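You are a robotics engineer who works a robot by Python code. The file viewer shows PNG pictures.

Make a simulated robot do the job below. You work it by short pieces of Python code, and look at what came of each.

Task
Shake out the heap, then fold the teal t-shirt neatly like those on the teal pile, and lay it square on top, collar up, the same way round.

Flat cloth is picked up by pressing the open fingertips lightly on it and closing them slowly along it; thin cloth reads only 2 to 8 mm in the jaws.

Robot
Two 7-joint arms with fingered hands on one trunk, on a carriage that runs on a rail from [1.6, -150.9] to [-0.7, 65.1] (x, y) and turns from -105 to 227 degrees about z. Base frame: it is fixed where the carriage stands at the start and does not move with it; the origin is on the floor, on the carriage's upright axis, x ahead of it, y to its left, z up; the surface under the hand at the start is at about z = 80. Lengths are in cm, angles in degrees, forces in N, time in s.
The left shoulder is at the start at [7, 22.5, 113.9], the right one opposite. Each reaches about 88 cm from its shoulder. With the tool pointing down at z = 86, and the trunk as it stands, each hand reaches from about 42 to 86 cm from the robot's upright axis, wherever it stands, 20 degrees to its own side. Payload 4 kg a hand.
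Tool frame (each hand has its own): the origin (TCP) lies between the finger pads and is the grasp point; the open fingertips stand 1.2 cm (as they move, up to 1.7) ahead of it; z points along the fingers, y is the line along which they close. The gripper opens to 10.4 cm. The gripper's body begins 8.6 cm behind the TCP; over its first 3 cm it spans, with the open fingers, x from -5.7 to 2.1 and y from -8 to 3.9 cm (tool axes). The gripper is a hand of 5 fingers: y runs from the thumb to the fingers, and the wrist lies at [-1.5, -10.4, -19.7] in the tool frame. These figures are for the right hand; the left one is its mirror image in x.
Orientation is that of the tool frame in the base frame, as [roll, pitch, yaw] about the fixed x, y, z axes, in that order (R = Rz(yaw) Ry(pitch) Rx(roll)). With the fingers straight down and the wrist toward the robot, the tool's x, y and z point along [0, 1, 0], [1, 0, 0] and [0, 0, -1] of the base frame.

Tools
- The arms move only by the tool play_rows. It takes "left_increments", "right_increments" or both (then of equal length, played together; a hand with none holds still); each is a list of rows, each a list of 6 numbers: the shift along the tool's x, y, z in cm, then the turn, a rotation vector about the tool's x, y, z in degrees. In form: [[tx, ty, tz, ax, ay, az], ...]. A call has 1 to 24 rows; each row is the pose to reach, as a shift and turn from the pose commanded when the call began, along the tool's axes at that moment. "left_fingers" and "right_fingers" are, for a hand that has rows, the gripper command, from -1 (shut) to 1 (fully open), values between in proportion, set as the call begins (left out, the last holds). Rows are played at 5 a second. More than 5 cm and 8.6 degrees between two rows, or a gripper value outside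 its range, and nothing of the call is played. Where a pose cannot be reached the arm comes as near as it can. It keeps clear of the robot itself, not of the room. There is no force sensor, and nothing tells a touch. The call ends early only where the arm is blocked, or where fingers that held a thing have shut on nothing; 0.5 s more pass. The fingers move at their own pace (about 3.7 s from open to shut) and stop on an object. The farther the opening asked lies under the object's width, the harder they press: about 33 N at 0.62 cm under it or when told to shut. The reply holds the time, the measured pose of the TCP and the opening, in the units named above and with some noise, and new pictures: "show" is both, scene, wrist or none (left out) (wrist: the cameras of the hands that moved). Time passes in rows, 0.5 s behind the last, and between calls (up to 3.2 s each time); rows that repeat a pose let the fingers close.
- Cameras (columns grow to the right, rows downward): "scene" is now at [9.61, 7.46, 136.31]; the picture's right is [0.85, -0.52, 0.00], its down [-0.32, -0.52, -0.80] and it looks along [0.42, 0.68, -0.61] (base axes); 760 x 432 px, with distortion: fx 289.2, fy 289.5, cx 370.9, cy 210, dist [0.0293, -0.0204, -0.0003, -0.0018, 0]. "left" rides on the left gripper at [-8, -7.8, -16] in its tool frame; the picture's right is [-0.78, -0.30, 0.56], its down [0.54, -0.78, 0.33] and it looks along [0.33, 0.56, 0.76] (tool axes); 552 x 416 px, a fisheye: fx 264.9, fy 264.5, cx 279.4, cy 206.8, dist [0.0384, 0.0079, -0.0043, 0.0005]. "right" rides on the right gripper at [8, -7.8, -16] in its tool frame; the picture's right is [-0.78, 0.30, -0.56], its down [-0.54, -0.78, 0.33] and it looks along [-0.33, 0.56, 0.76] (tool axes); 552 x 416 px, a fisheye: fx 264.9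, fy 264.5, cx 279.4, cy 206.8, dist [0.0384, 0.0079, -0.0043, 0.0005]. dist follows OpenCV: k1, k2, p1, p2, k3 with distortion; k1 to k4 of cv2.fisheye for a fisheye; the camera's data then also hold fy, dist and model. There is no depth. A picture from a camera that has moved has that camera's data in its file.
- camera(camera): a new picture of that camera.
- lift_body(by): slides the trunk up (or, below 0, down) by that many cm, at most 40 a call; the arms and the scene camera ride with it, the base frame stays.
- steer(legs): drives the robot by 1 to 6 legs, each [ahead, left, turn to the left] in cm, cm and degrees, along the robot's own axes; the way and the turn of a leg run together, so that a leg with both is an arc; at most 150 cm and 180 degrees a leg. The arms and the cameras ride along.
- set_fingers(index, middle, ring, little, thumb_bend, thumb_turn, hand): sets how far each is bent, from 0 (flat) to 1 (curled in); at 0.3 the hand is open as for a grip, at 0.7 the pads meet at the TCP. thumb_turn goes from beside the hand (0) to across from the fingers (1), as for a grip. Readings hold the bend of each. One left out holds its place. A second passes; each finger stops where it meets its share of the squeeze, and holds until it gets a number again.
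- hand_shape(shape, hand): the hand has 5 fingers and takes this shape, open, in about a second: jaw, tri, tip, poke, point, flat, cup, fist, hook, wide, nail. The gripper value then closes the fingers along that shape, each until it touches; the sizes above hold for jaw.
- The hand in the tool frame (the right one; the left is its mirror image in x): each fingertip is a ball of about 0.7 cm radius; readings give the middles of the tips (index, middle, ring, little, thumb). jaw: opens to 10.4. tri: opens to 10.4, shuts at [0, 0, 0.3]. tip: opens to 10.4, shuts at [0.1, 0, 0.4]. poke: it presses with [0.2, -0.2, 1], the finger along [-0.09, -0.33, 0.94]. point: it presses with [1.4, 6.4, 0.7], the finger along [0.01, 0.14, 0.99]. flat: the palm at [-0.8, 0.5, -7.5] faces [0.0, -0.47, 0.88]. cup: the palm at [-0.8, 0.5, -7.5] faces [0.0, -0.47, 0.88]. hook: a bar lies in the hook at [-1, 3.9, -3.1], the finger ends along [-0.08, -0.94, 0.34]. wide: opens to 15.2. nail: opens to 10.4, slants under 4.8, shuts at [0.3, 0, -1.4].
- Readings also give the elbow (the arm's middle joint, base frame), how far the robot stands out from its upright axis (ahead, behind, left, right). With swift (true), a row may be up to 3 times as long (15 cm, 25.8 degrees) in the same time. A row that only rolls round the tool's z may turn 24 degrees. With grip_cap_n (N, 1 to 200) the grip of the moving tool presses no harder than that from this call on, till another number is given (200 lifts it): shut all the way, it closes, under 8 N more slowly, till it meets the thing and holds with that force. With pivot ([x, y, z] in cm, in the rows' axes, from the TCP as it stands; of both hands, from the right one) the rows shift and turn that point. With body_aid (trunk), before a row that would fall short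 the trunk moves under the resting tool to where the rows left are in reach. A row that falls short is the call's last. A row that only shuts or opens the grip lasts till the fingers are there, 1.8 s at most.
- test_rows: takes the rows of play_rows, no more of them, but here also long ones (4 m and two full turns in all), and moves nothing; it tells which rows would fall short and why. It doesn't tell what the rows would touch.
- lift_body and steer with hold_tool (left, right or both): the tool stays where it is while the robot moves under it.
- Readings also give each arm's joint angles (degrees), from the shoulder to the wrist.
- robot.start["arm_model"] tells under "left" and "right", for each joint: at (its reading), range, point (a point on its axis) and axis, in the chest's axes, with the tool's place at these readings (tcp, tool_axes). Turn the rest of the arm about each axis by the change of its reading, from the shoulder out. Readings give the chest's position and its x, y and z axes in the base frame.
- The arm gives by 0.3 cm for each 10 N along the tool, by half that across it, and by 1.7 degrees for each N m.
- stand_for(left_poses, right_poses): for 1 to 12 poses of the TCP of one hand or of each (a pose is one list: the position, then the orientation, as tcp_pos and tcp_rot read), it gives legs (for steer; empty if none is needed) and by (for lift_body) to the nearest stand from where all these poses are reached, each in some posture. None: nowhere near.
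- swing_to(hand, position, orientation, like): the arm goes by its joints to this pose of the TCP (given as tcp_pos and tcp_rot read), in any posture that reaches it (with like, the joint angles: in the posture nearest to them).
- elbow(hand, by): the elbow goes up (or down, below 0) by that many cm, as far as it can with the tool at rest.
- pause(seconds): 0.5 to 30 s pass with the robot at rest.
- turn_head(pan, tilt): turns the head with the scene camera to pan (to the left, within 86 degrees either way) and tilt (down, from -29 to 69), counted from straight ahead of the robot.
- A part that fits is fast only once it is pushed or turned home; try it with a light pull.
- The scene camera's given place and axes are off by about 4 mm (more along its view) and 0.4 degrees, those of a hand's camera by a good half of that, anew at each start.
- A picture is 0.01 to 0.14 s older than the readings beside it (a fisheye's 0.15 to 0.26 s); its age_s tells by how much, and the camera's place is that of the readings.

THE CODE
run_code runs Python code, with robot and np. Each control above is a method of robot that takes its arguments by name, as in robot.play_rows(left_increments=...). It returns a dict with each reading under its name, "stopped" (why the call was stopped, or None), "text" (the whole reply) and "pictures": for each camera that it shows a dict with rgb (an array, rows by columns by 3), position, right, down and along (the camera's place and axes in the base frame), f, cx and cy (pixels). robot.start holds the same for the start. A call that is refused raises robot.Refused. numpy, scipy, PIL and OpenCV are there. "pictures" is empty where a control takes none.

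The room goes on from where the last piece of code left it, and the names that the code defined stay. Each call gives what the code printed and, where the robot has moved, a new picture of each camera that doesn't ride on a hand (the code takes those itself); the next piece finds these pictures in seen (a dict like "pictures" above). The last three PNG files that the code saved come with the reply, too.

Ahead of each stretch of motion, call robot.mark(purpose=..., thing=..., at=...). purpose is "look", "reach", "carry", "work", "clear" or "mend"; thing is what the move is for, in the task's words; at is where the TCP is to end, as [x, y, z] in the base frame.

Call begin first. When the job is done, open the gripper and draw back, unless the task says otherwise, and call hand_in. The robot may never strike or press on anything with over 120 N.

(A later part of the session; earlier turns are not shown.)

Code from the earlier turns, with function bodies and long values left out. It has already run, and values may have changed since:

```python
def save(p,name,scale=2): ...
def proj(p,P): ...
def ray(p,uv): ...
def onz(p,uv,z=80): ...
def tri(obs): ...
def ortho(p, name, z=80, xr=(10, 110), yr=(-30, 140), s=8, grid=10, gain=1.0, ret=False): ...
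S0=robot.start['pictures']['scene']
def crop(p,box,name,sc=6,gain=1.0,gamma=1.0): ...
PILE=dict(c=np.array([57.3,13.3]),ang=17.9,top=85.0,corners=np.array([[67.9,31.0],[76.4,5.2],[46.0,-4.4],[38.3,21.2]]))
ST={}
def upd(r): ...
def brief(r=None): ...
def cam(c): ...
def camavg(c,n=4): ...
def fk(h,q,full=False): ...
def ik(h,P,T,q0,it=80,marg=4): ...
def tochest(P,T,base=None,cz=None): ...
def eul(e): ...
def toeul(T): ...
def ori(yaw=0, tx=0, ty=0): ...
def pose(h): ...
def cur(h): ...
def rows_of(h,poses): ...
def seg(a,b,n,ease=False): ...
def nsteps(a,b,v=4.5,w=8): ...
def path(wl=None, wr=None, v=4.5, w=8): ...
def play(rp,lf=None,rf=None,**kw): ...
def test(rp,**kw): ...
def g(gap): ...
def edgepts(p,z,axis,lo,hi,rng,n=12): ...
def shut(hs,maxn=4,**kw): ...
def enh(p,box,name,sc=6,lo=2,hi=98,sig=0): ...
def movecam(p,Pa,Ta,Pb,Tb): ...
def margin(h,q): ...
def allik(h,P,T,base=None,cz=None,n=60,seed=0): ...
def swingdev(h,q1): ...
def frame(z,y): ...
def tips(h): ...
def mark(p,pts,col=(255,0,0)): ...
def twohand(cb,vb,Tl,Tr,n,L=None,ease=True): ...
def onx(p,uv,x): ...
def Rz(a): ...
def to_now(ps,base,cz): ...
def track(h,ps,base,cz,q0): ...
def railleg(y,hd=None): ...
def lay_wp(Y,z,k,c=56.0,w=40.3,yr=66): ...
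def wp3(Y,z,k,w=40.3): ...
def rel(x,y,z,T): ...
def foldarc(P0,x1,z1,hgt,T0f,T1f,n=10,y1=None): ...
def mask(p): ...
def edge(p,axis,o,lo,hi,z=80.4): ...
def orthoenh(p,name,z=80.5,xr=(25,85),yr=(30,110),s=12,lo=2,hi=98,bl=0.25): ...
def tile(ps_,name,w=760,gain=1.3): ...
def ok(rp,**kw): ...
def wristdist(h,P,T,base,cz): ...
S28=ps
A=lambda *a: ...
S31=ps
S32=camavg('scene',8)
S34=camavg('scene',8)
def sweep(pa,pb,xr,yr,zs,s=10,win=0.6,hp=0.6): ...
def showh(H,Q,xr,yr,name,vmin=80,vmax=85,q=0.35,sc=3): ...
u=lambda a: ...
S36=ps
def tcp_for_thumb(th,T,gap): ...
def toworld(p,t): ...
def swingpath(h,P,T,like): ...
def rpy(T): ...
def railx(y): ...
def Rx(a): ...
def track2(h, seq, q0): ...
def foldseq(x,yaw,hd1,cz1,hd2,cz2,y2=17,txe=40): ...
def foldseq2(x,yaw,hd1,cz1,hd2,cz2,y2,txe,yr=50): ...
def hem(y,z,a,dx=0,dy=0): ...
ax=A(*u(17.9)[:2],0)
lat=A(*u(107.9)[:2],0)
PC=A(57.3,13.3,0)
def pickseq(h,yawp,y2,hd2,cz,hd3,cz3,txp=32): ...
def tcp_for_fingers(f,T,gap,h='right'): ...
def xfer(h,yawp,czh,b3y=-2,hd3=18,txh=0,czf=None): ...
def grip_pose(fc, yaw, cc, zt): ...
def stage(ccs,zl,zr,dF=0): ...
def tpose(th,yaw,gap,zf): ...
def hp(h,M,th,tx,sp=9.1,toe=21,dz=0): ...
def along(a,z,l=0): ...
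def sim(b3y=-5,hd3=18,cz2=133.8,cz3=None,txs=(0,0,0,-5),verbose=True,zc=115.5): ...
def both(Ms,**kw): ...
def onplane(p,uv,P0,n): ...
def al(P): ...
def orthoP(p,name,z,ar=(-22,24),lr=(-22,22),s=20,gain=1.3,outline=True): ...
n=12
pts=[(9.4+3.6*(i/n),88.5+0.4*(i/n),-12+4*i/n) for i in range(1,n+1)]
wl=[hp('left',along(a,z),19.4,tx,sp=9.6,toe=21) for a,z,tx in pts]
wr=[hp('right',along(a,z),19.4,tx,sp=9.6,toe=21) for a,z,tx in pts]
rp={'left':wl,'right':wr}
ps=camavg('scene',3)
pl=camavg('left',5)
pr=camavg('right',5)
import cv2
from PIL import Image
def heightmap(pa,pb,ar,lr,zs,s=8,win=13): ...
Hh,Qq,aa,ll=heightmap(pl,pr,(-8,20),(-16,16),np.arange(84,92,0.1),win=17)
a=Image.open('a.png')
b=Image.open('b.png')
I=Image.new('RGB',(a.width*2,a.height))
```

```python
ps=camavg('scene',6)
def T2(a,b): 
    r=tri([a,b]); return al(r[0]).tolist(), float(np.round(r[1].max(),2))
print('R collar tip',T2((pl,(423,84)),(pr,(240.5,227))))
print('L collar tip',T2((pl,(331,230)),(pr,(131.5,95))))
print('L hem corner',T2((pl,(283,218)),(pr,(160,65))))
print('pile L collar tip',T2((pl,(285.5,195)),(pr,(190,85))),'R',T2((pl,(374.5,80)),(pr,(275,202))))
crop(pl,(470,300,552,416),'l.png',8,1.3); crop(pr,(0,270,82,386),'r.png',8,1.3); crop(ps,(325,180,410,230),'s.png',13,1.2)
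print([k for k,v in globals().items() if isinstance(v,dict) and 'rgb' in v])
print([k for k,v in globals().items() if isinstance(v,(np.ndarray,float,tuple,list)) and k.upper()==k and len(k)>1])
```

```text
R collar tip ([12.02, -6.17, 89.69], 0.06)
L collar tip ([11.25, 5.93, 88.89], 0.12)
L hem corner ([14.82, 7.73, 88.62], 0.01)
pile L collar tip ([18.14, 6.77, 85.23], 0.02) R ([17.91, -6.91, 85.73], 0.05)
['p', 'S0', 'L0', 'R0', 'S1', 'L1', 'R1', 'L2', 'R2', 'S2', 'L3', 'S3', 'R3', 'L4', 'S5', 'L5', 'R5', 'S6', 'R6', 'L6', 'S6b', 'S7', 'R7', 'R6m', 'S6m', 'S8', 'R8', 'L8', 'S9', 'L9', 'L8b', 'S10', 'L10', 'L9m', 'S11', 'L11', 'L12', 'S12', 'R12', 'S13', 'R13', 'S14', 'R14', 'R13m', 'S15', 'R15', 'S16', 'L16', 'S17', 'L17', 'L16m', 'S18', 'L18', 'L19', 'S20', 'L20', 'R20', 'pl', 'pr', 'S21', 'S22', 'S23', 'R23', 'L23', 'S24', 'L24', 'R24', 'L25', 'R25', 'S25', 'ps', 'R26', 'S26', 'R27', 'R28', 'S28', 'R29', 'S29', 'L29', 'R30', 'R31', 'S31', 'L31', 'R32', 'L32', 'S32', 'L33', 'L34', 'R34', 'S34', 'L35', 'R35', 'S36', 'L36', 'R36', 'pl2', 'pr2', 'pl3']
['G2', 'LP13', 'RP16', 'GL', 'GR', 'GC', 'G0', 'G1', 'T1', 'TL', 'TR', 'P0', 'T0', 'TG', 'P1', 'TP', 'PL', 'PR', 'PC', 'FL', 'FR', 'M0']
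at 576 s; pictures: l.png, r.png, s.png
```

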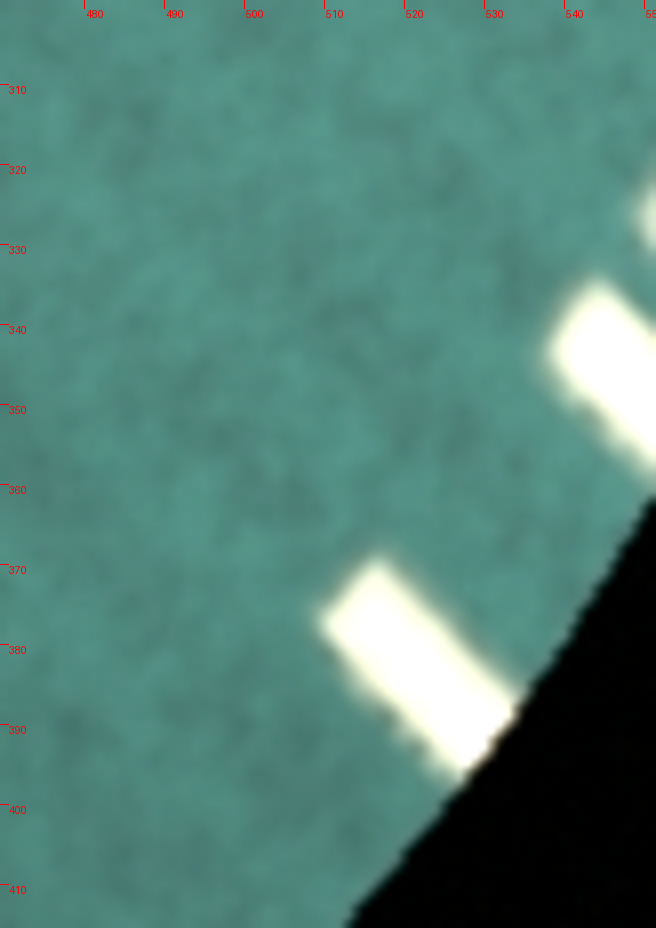

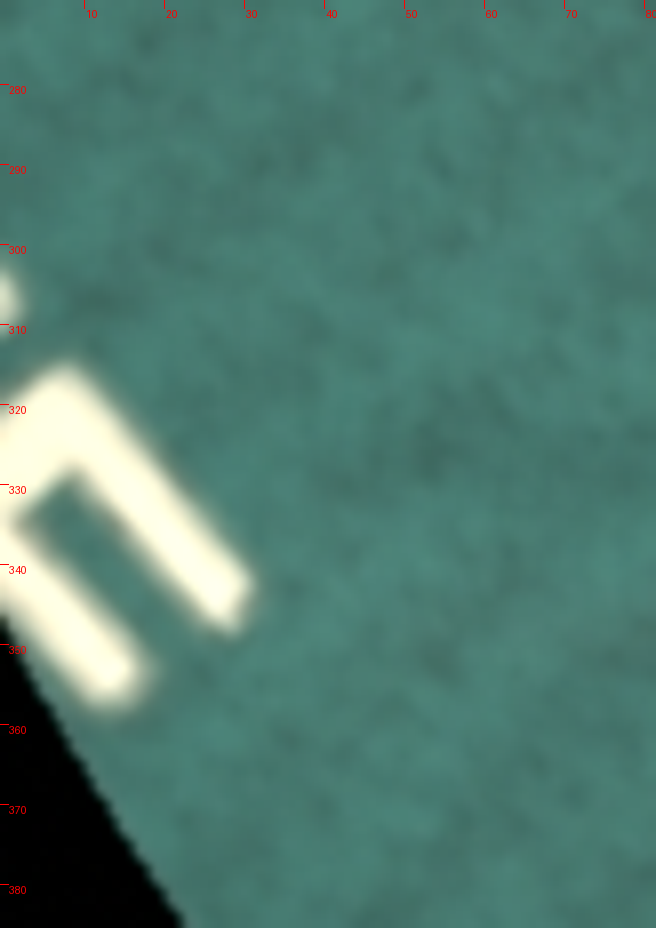

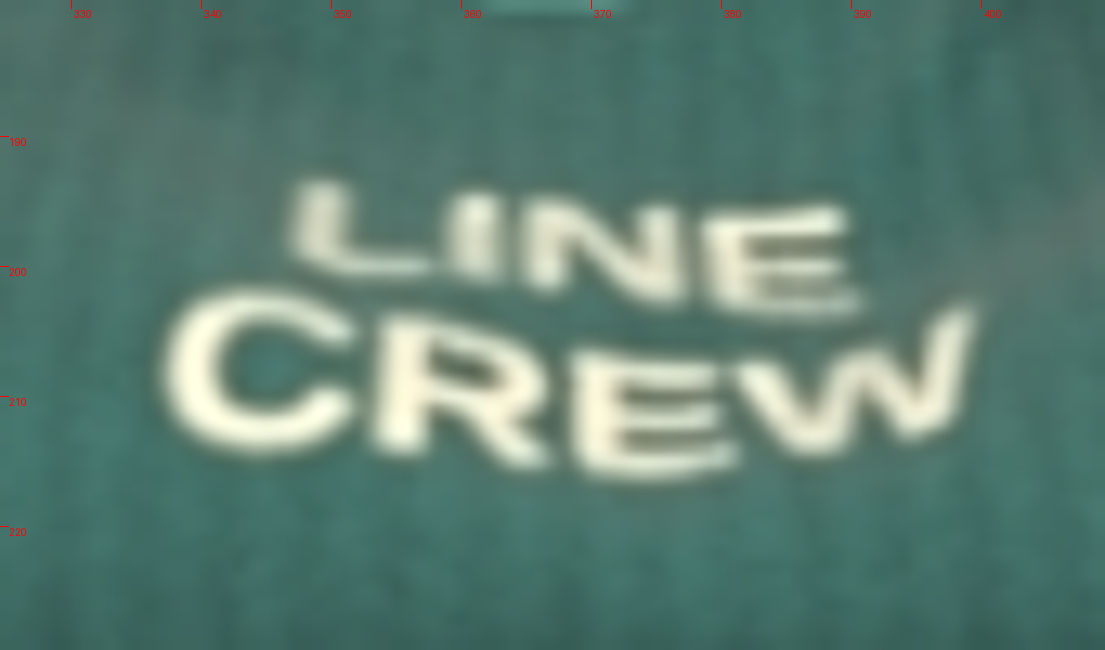

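```python
print('L top-left',T2((pl,(509.5,377.5)),(ps,(347.7,193.7))))
print('I top',T2((pl,(541,338)),(ps,(361,194.3))))
print('E top-right',T2((pr,(31,342)),(ps,(389.5,195.3))))
print('E top-left',T2((pr,(8,315)),(ps,(378.5,195.8))))
tile([S0,S28,S31,S32,S34,S36],'s.png',w=760,gain=1.2)
orthoP(S36,'l.png',85,s=16)
```

```text
L top-left ([-4.1, 5.32, 88.43], 0.17)
I top ([-4.01, 2.4, 88.18], 0.21)
E top-right ([-3.48, -3.62, 87.25], 0.06)
E top-left ([-3.66, -1.3, 87.26], 0.06)
at 576 s; pictures: s.png, l.png
```

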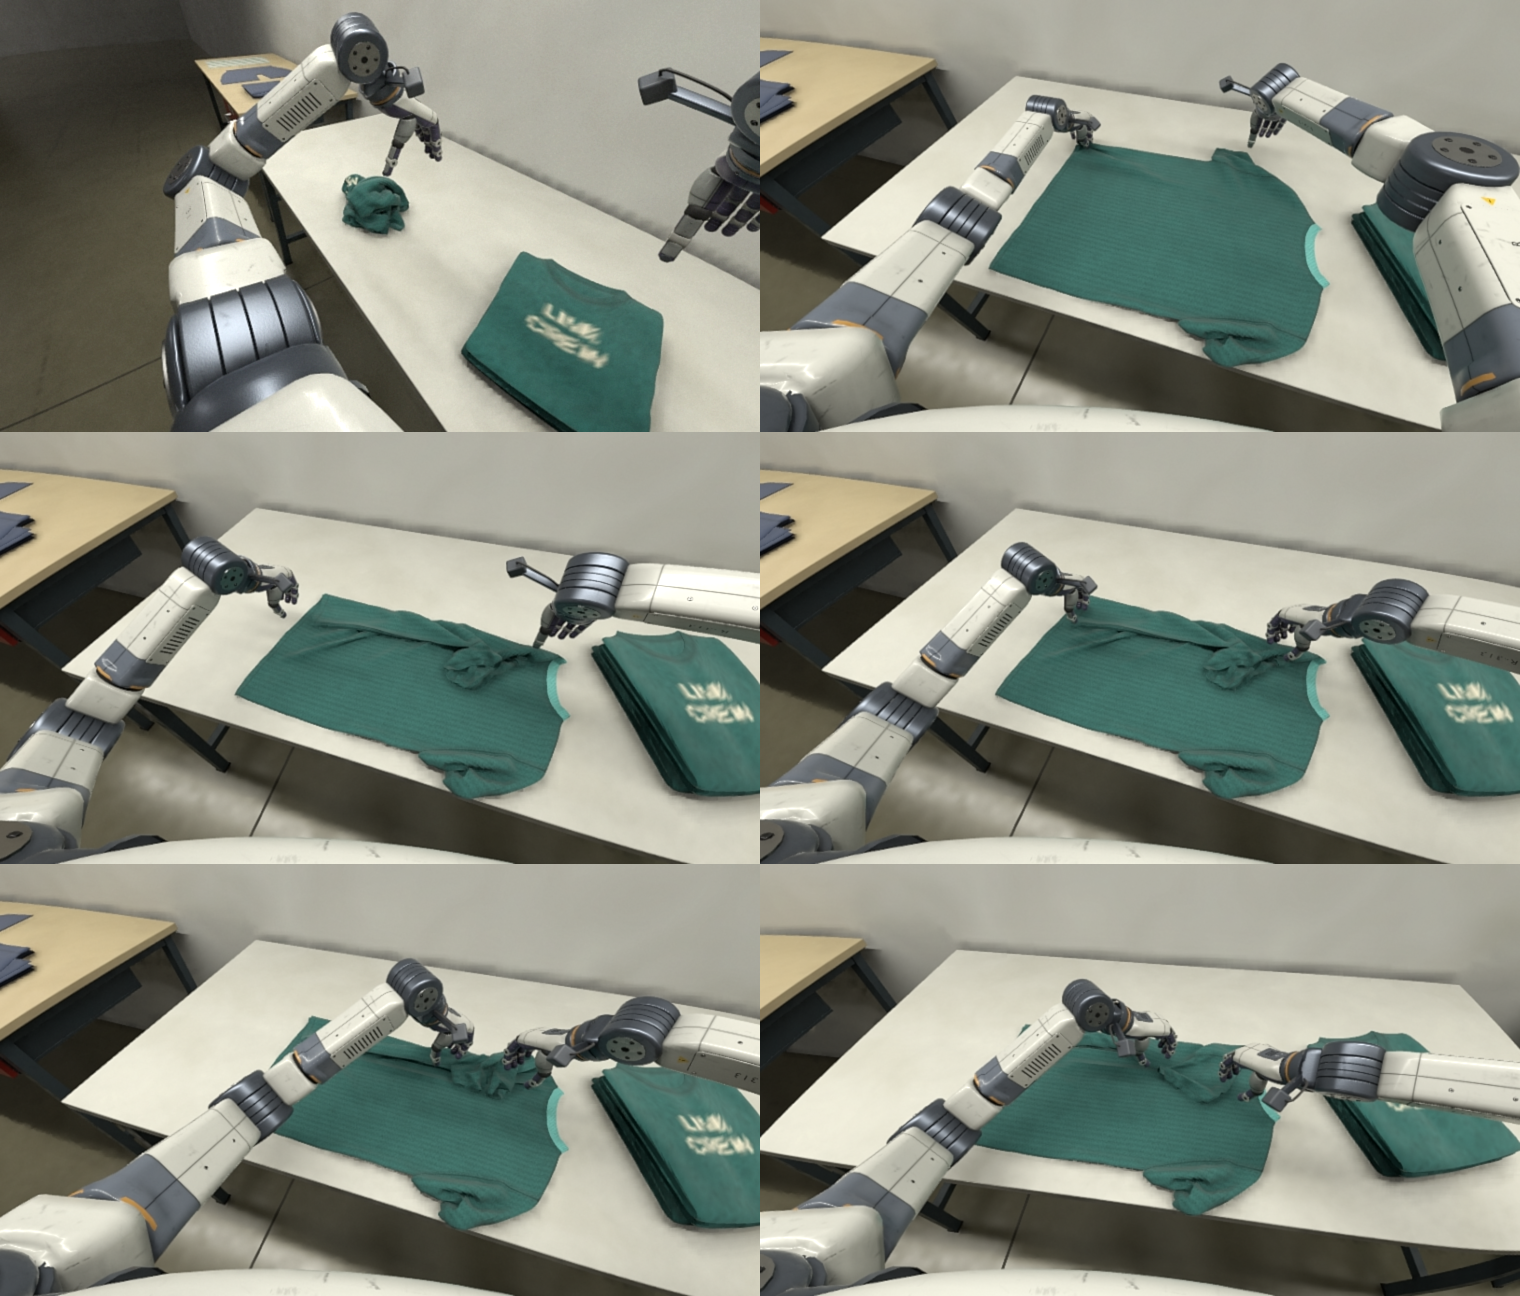

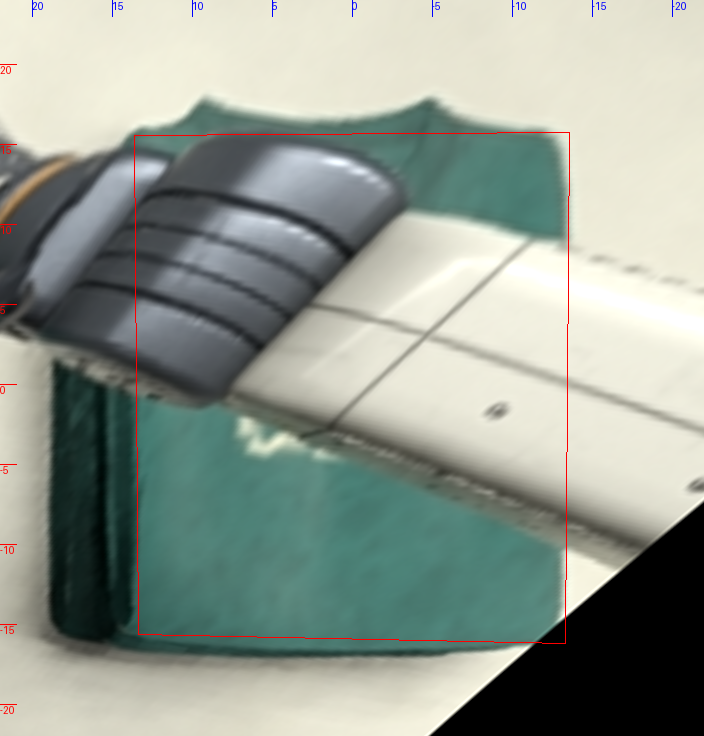

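```python
ortho(S31,'s.png',z=80.4,xr=(25,100),yr=(20,125),s=11,grid=5,gain=1.2)
orthoP(S0,'l.png',85,s=16)
orthoP(ps,'r.png',88,s=16)
```

```text
at 576 s; pictures: s.png, l.png, r.png
```

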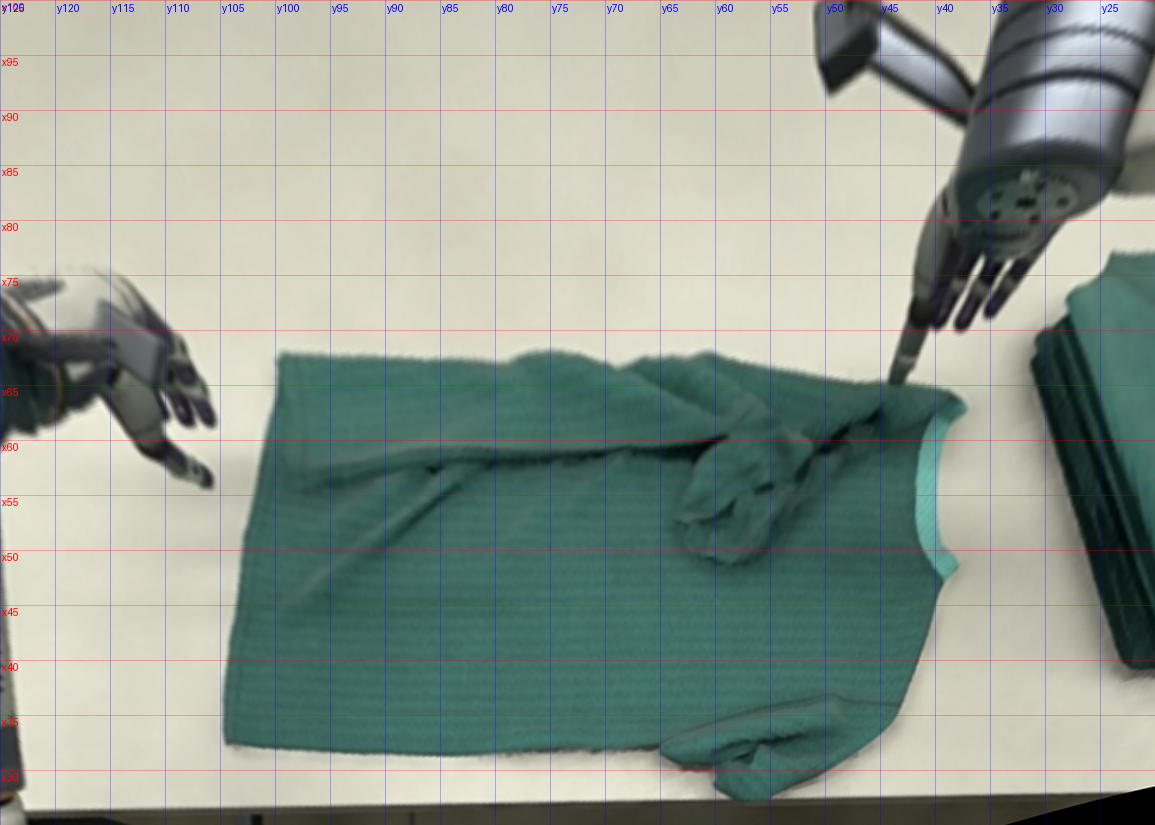

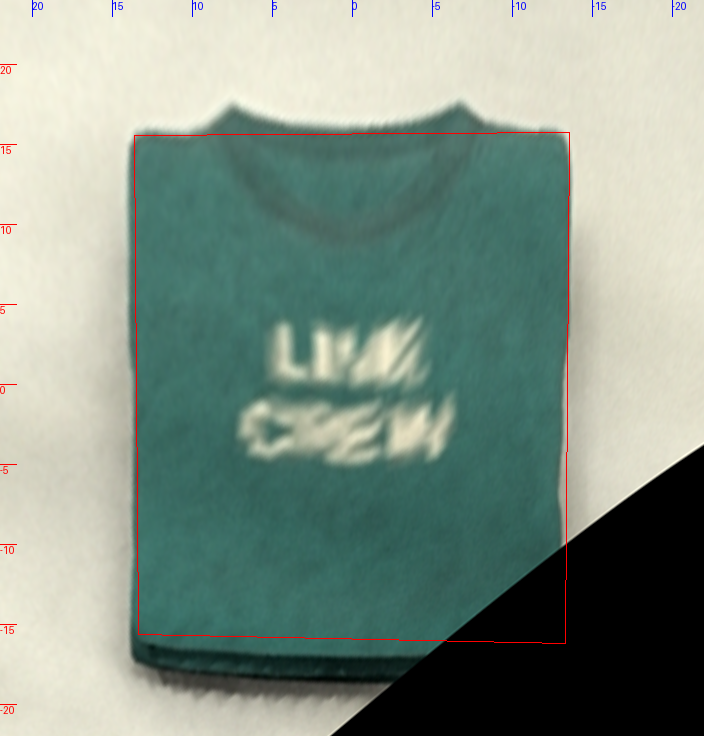

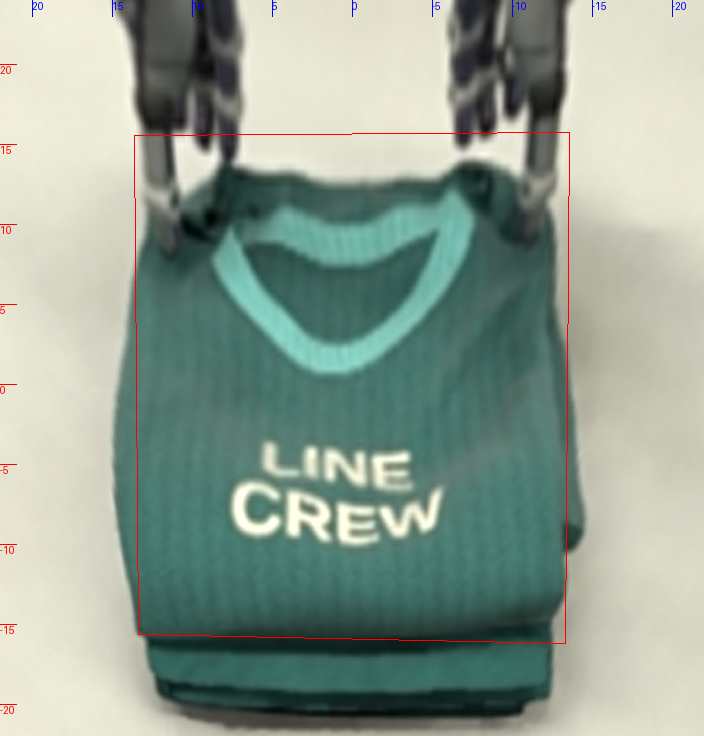

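```python
crop(pl,(255,185,385,315),'l.png',8.5,2.0)
crop(pr,(175,185,305,315),'r.png',8.5,2.0)
for z in [88.8]:
    orthoP(pl,'a.png',z,ar=(3,19),lr=(-15,15),s=44,gain=1.8,outline=False); orthoP(pr,'b.png',z,ar=(3,19),lr=(-15,15),s=44,gain=1.8,outline=False)
a=Image.open('a.png');b=Image.open('b.png');I=Image.new('RGB',(a.width,a.height*2));I.paste(a,(0,0));I.paste(b,(0,a.height));I.save('s.png')
crop(pl,(255,185,385,315),'l.png',8.5,2.0)
crop(pr,(175,185,305,315),'r.png',8.5,2.0)
```

```text
at 576 s; pictures: s.png, l.png, r.png
```

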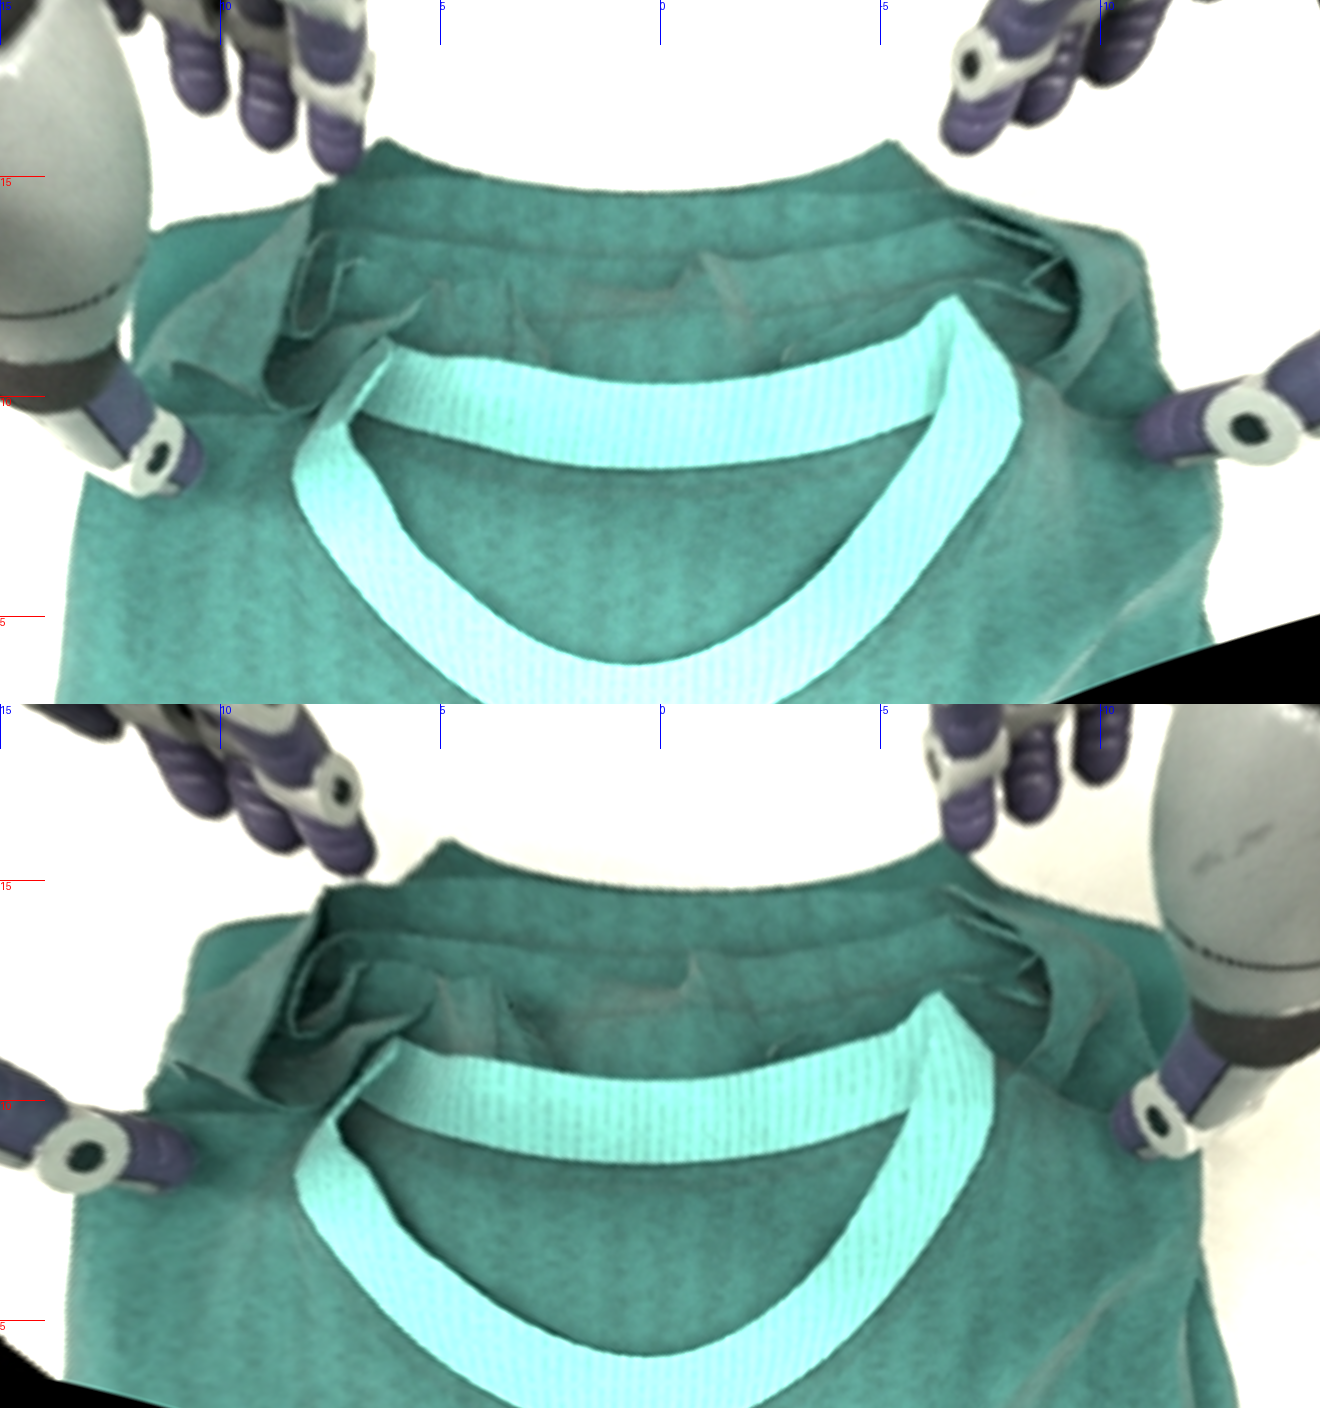

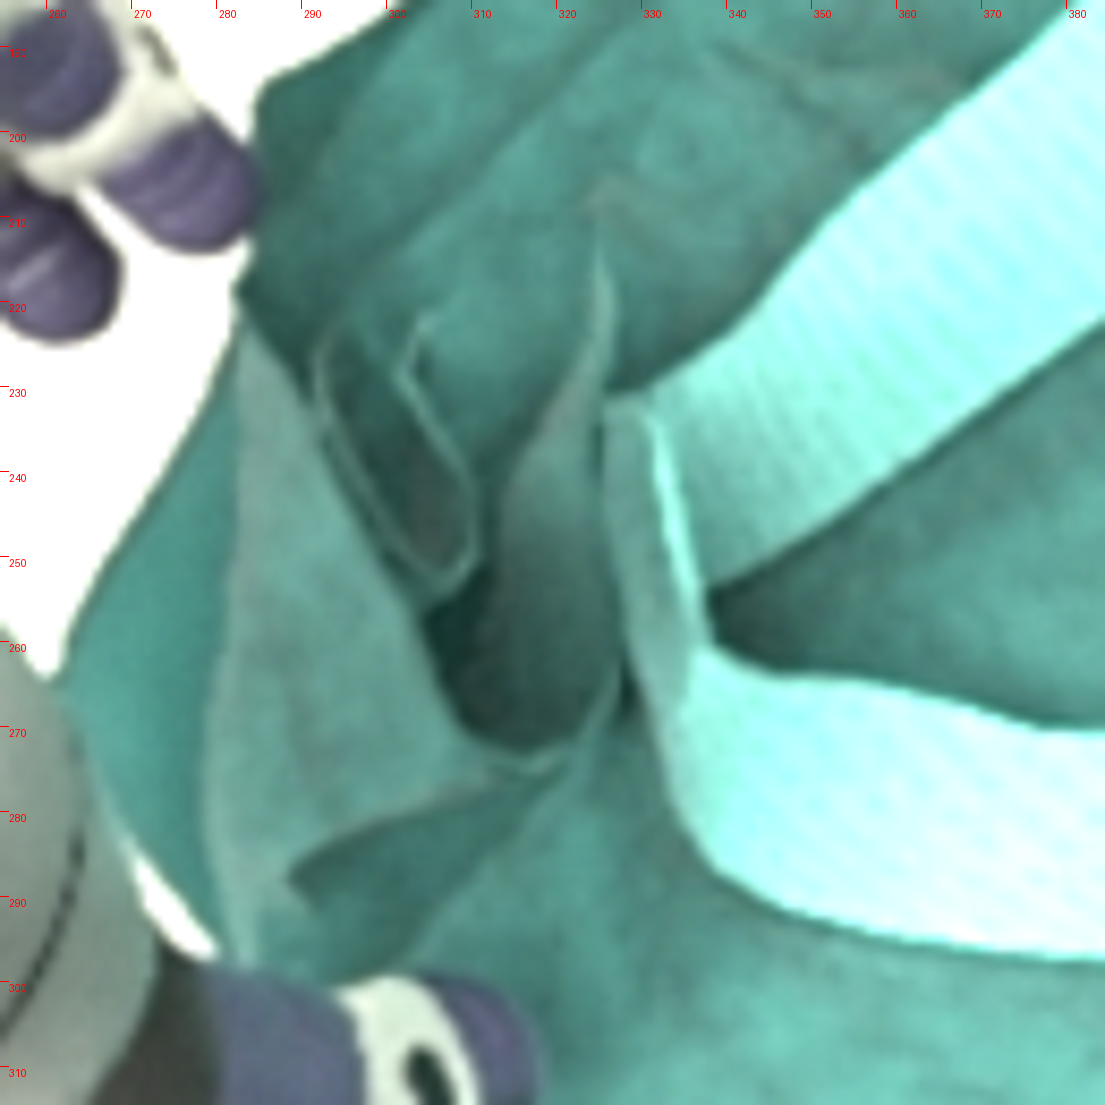

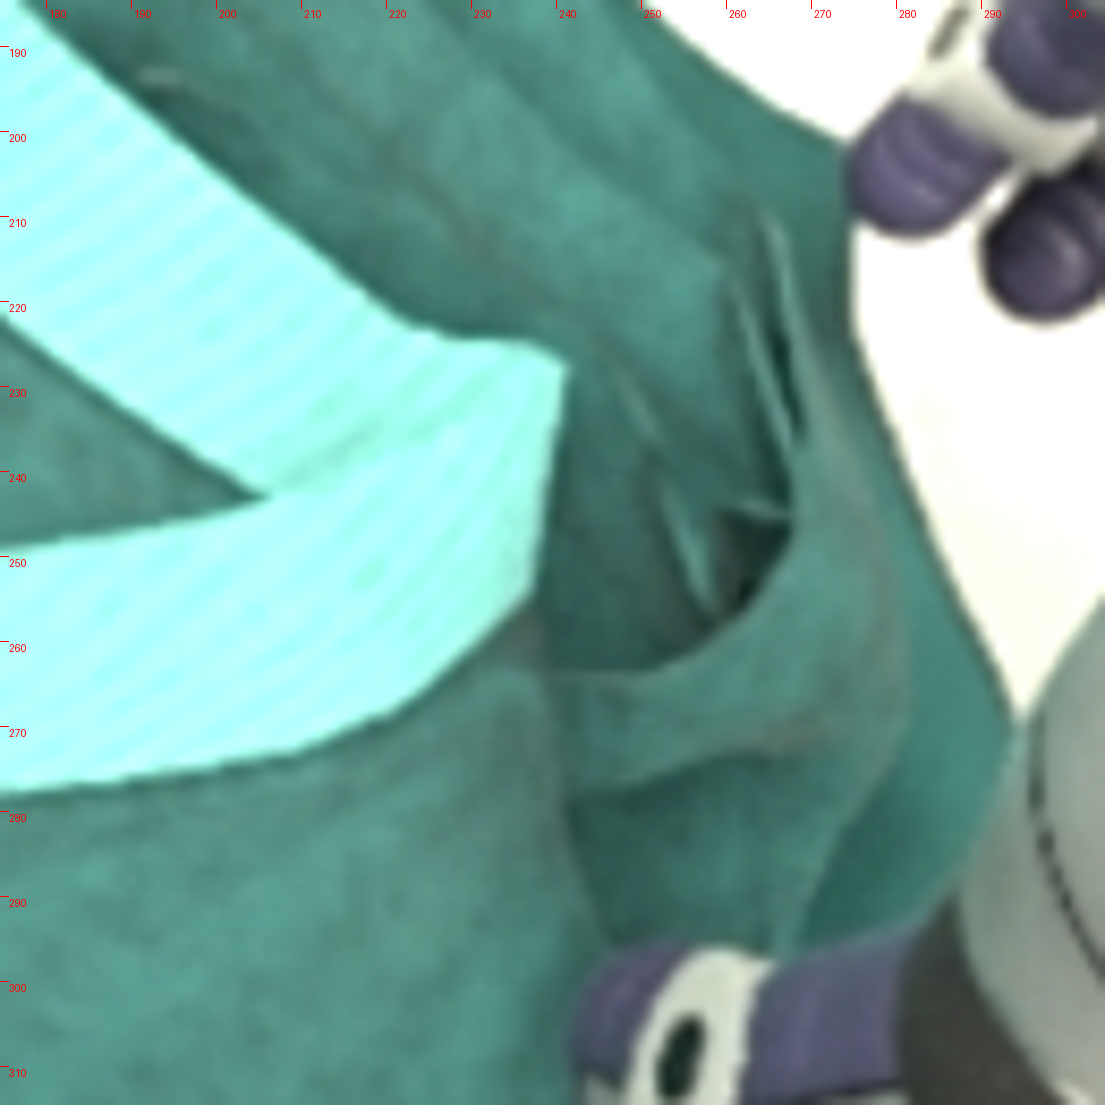

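```python
def tp(h,th,gap,zf,toe=21,hd=17.9):
    # th: thumb (along,lat,z) in pile axes
    s=1 if h=='left' else -1
    return tpose(along(th[0],th[2],th[1]),hd-s*toe,gap,zf)
GLp=tp('left',(4.2,10.3,87.6),3.6,87.6); GRp=tp('right',(4.7,-10.0,87.7),3.6,87.7)
print(al(GLp[0]),al(GRp[0]))
robot.mark(purpose='mend',thing='teal t-shirt, collar half',at=[round(float(x),1) for x in (GLp[0]+GRp[0])/2])
W={}
for h,G in [('left',GLp),('right',GRp)]:
    P0,T0=cur(h)
    up=np.array([0,0,1.0])
    W[h]=[(P0+2.2*up,T0),(P0+4.0*up-1.2*ax,T0)]
rp=path(W['left'],W['right'],v=1.3); print(ok(rp)); play(rp)
for h,G in [('left',GLp),('right',GRp)]:
    W[h]=[(G[0]+np.array([0,0,4.6])+1.3*ax,G[1]),(G[0]+np.array([0,0,3.2]),G[1]),G]
rp=path(W['left'],W['right'],v=0.9); print(ok(rp),len(rp['left'])); play(rp,lf=g(3.6),rf=g(3.6))
brief(); print([al(x).tolist() for x in tips('left')]); print([al(x).tolist() for x in tips('right')])
ps=camavg('scene',3); pl=camavg('left',2); pr=camavg('right',2)
crop(pl,(200,0,552,350),'l.png',3,1.5)
crop(pr,(0,0,350,350),'r.png',3,1.5)
crop(ps,(280,100,480,280),'s.png',5.6,1.5)
```

```text
[ 6.62  9.37 87.95] [ 7.12 -9.07 88.05]
(True, 'every row is in reach')
(True, 'every row is in reach') 12
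t 579.6 stopped None base [0.19, -4.87, 17.9] chest [-0.03, -4.61, 113.91]
  left [60.66, 24.21, 88.05] [178.8, -0.1, 87.1] gap 3.5 q [92.3, 30.8, -104.3, 85.8, 65.2, -47.4, 47.3] elb [23.7, 43.2, 114.6]
  right [66.87, 6.91, 88.11] [178.6, -0.2, 128.8] gap 3.59 q [79.4, 32.2, -84.9, 84.6, 58.7, -56.6, 38.3] elb [46.6, -30.5, 108.6]
[[8.68, 7.96, 87.76], [9.28, 9.56, 87.71], [9.87, 11.0, 88.01], [10.65, 12.34, 89.33], [4.12, 10.26, 87.66]]
[[9.32, -7.54, 87.72], [9.92, -9.15, 87.67], [10.56, -10.69, 88.12], [11.2, -11.93, 89.33], [4.7, -9.95, 87.72]]
at 580 s; pictures: scene, l.png, r.png, s.png
```

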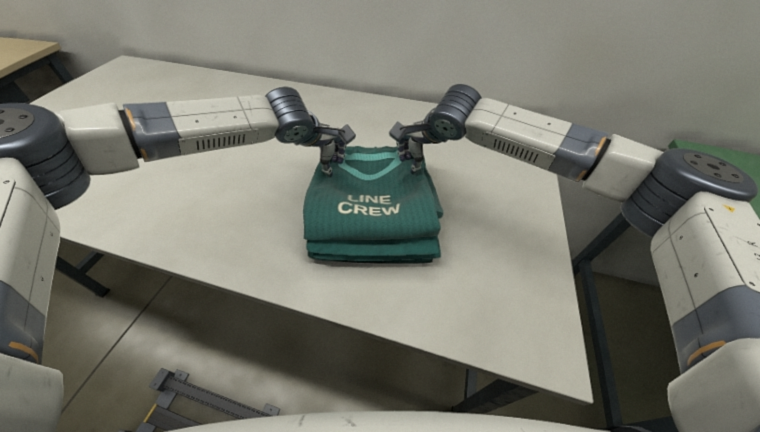

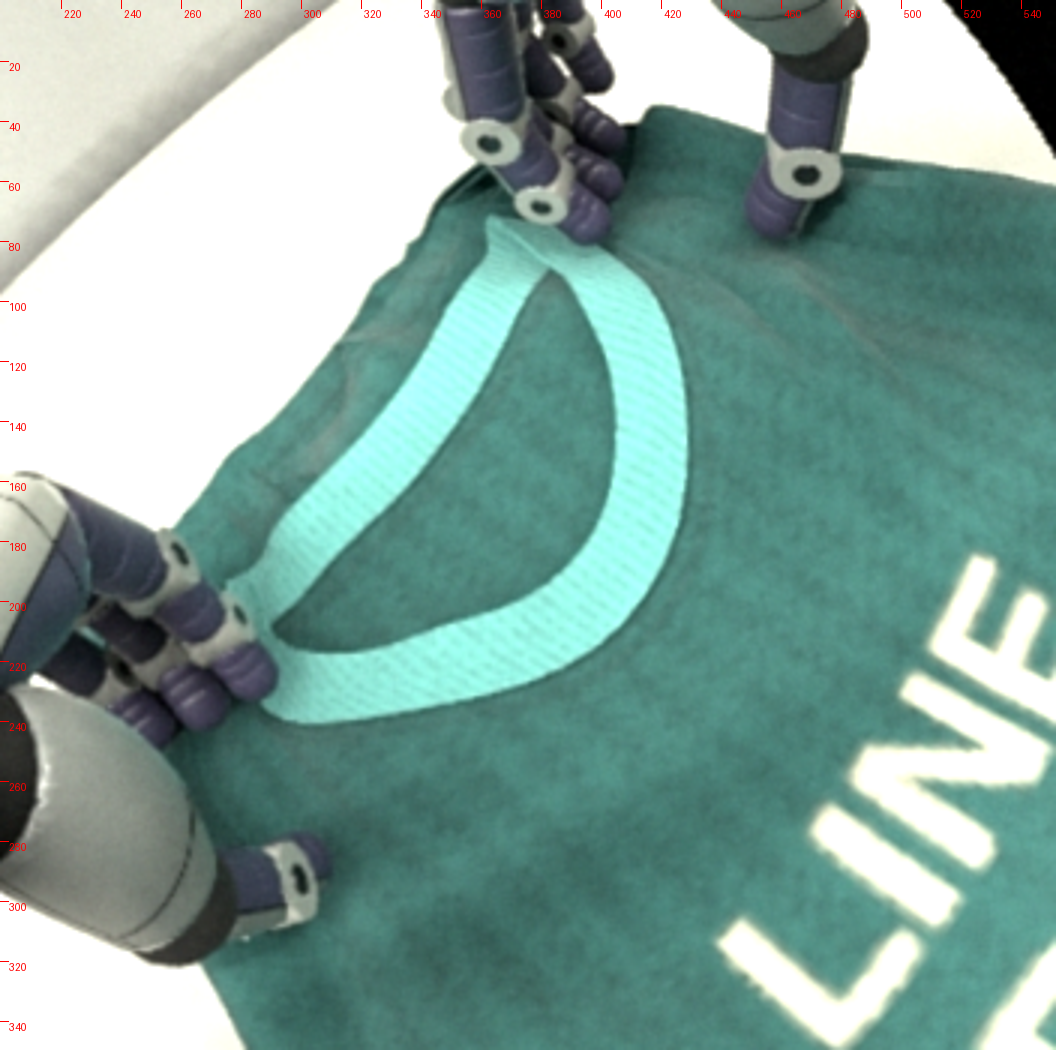

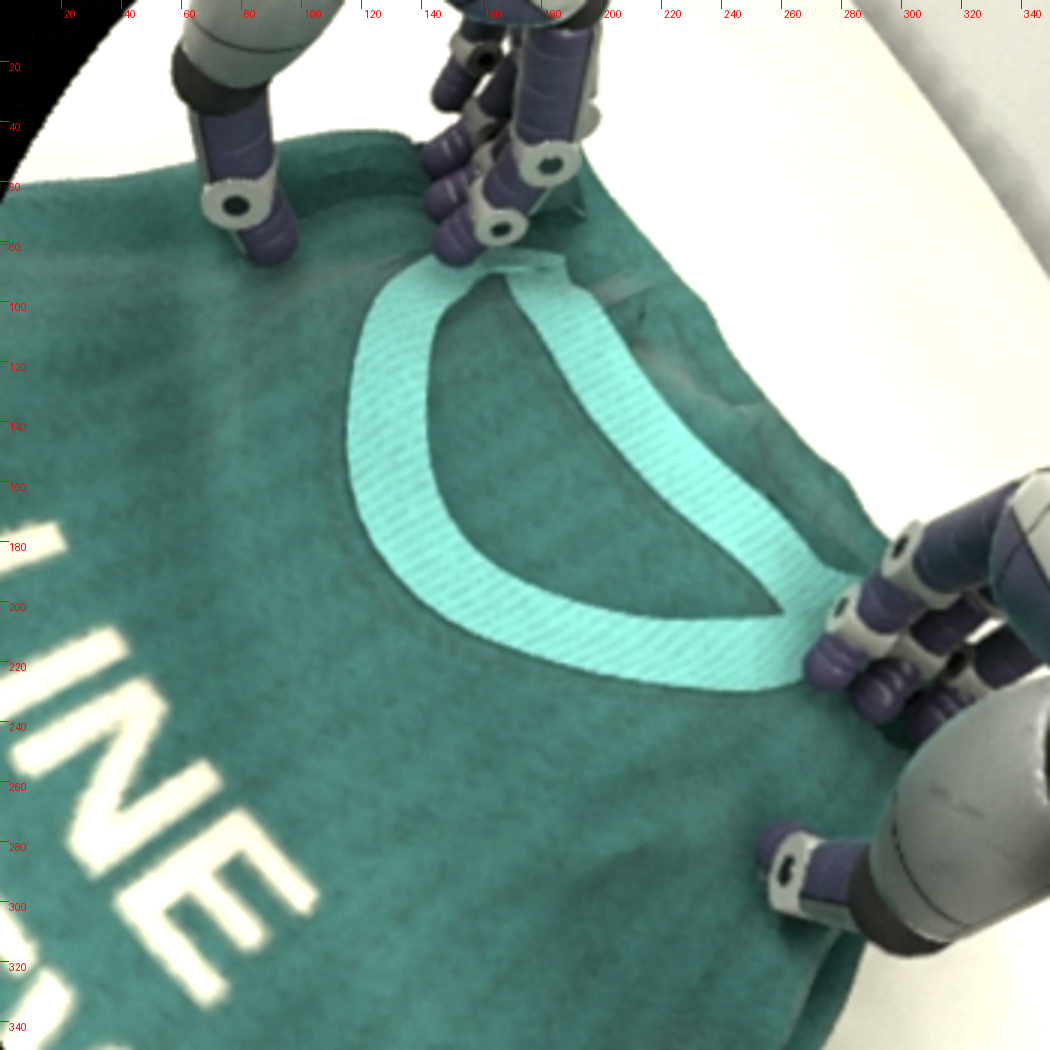

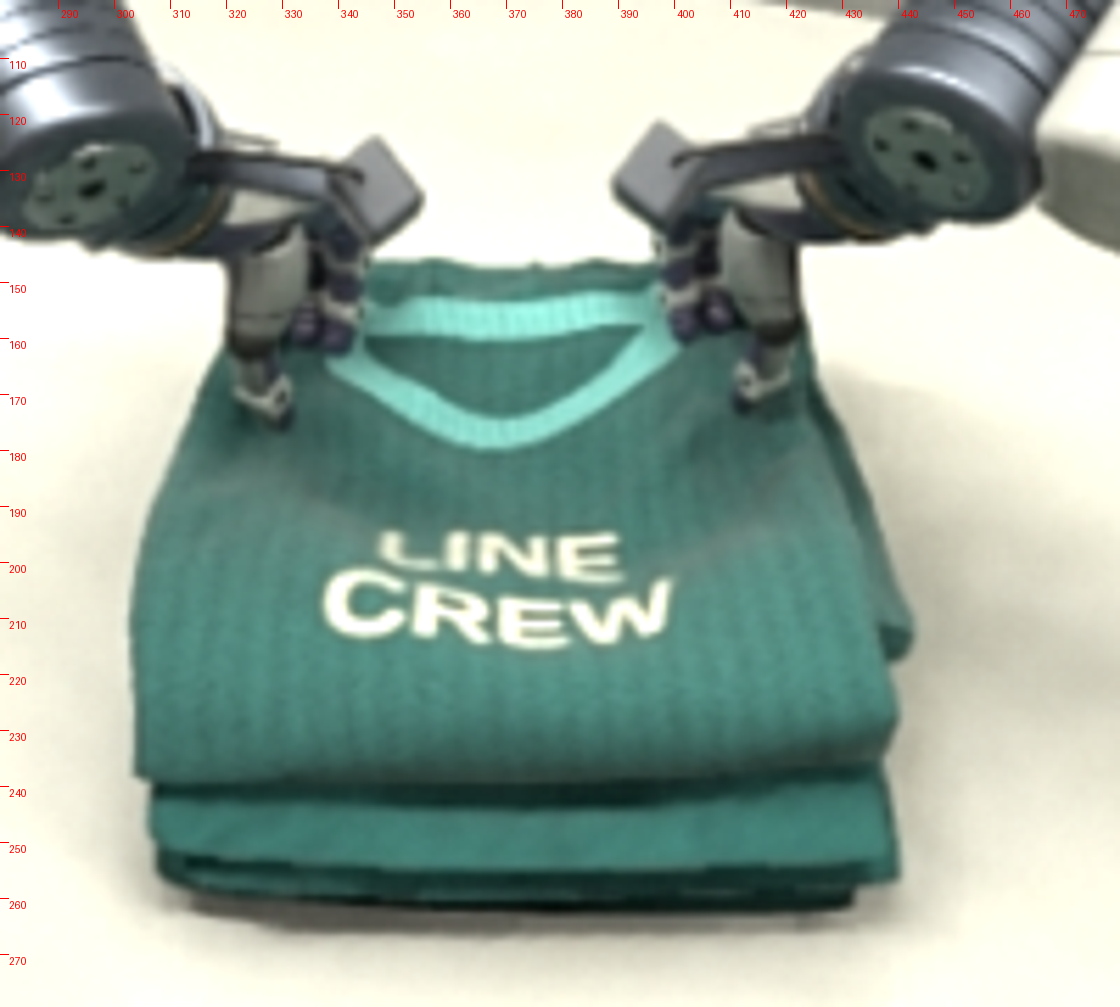

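```python
GL2=tp('left',(4.3,10.25,87.3),0.0,87.35); GR2=tp('right',(4.8,-9.95,87.35),0.0,87.4)
rp={'left':seg(cur('left'),GL2,7),'right':seg(cur('right'),GR2,7)}
print(ok(rp)); play(rp,lf=-1,rf=-1)
shut(['left','right'],1)
up=np.array([0,0,1.0])
rp=path([(GL2[0]+4*up+0.5*ax,GL2[1])],[(GR2[0]+4*up+0.5*ax,GR2[1])],v=0.9); play(rp)
brief(); print(np.round(ST['left_fingertips'],2)[[0,1,4]],np.round(ST['right_fingertips'],2)[[0,1,4]])
ps=camavg('scene',3); pl=camavg('left',2); pr=camavg('right',2)
crop(pl,(200,0,552,350),'l.png',3,1.5)
crop(pr,(0,0,350,350),'r.png',3,1.5)
crop(ps,(280,100,480,280),'s.png',5.6,1.5)
```

```text
(True, 'every row is in reach')
left gap 0.0 [0.71, 0.7, 0.72, 0.72, 0.7, 1.0] [[-0.66, 0.01, 0.33], [1.22, 0.3, 0.64], [2.85, 0.0, 0.09], [4.25, 0.18, -1.21], [0.23, 0.38, -0.02]]
right gap 0.0 [0.66, 0.68, 0.71, 0.72, 0.7, 1.0] [[0.56, 0.94, 0.52], [-1.28, 0.89, 0.46], [-2.78, 0.24, 0.15], [-4.29, 0.17, -1.19], [0.07, -0.78, 0.43]]
t 583.6 stopped None base [0.19, -4.87, 17.9] chest [0.02, -4.59, 113.82]
  left [59.5, 24.48, 91.65] [174.5, -0.1, 86.8] gap 0.0 q [95.4, 35.3, -103.5, 93.2, 61.3, -47.8, 51.3] elb [21.7, 45.0, 116.1]
  right [66.03, 5.96, 91.62] [174.8, 0.2, 128.9] gap 0.0 q [81.7, 36.3, -84.1, 91.9, 56.6, -57.4, 41.8] elb [46.2, -32.8, 109.9]
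[[-0.66  0.01  0.33]
 [ 1.17  0.33  0.57]
 [ 0.23  0.38 -0.02]] [[ 0.56  0.94  0.52]
 [-1.28  0.86  0.45]
 [ 0.07 -0.78  0.43]]
at 584 s; pictures: scene, l.png, r.png, s.png
```

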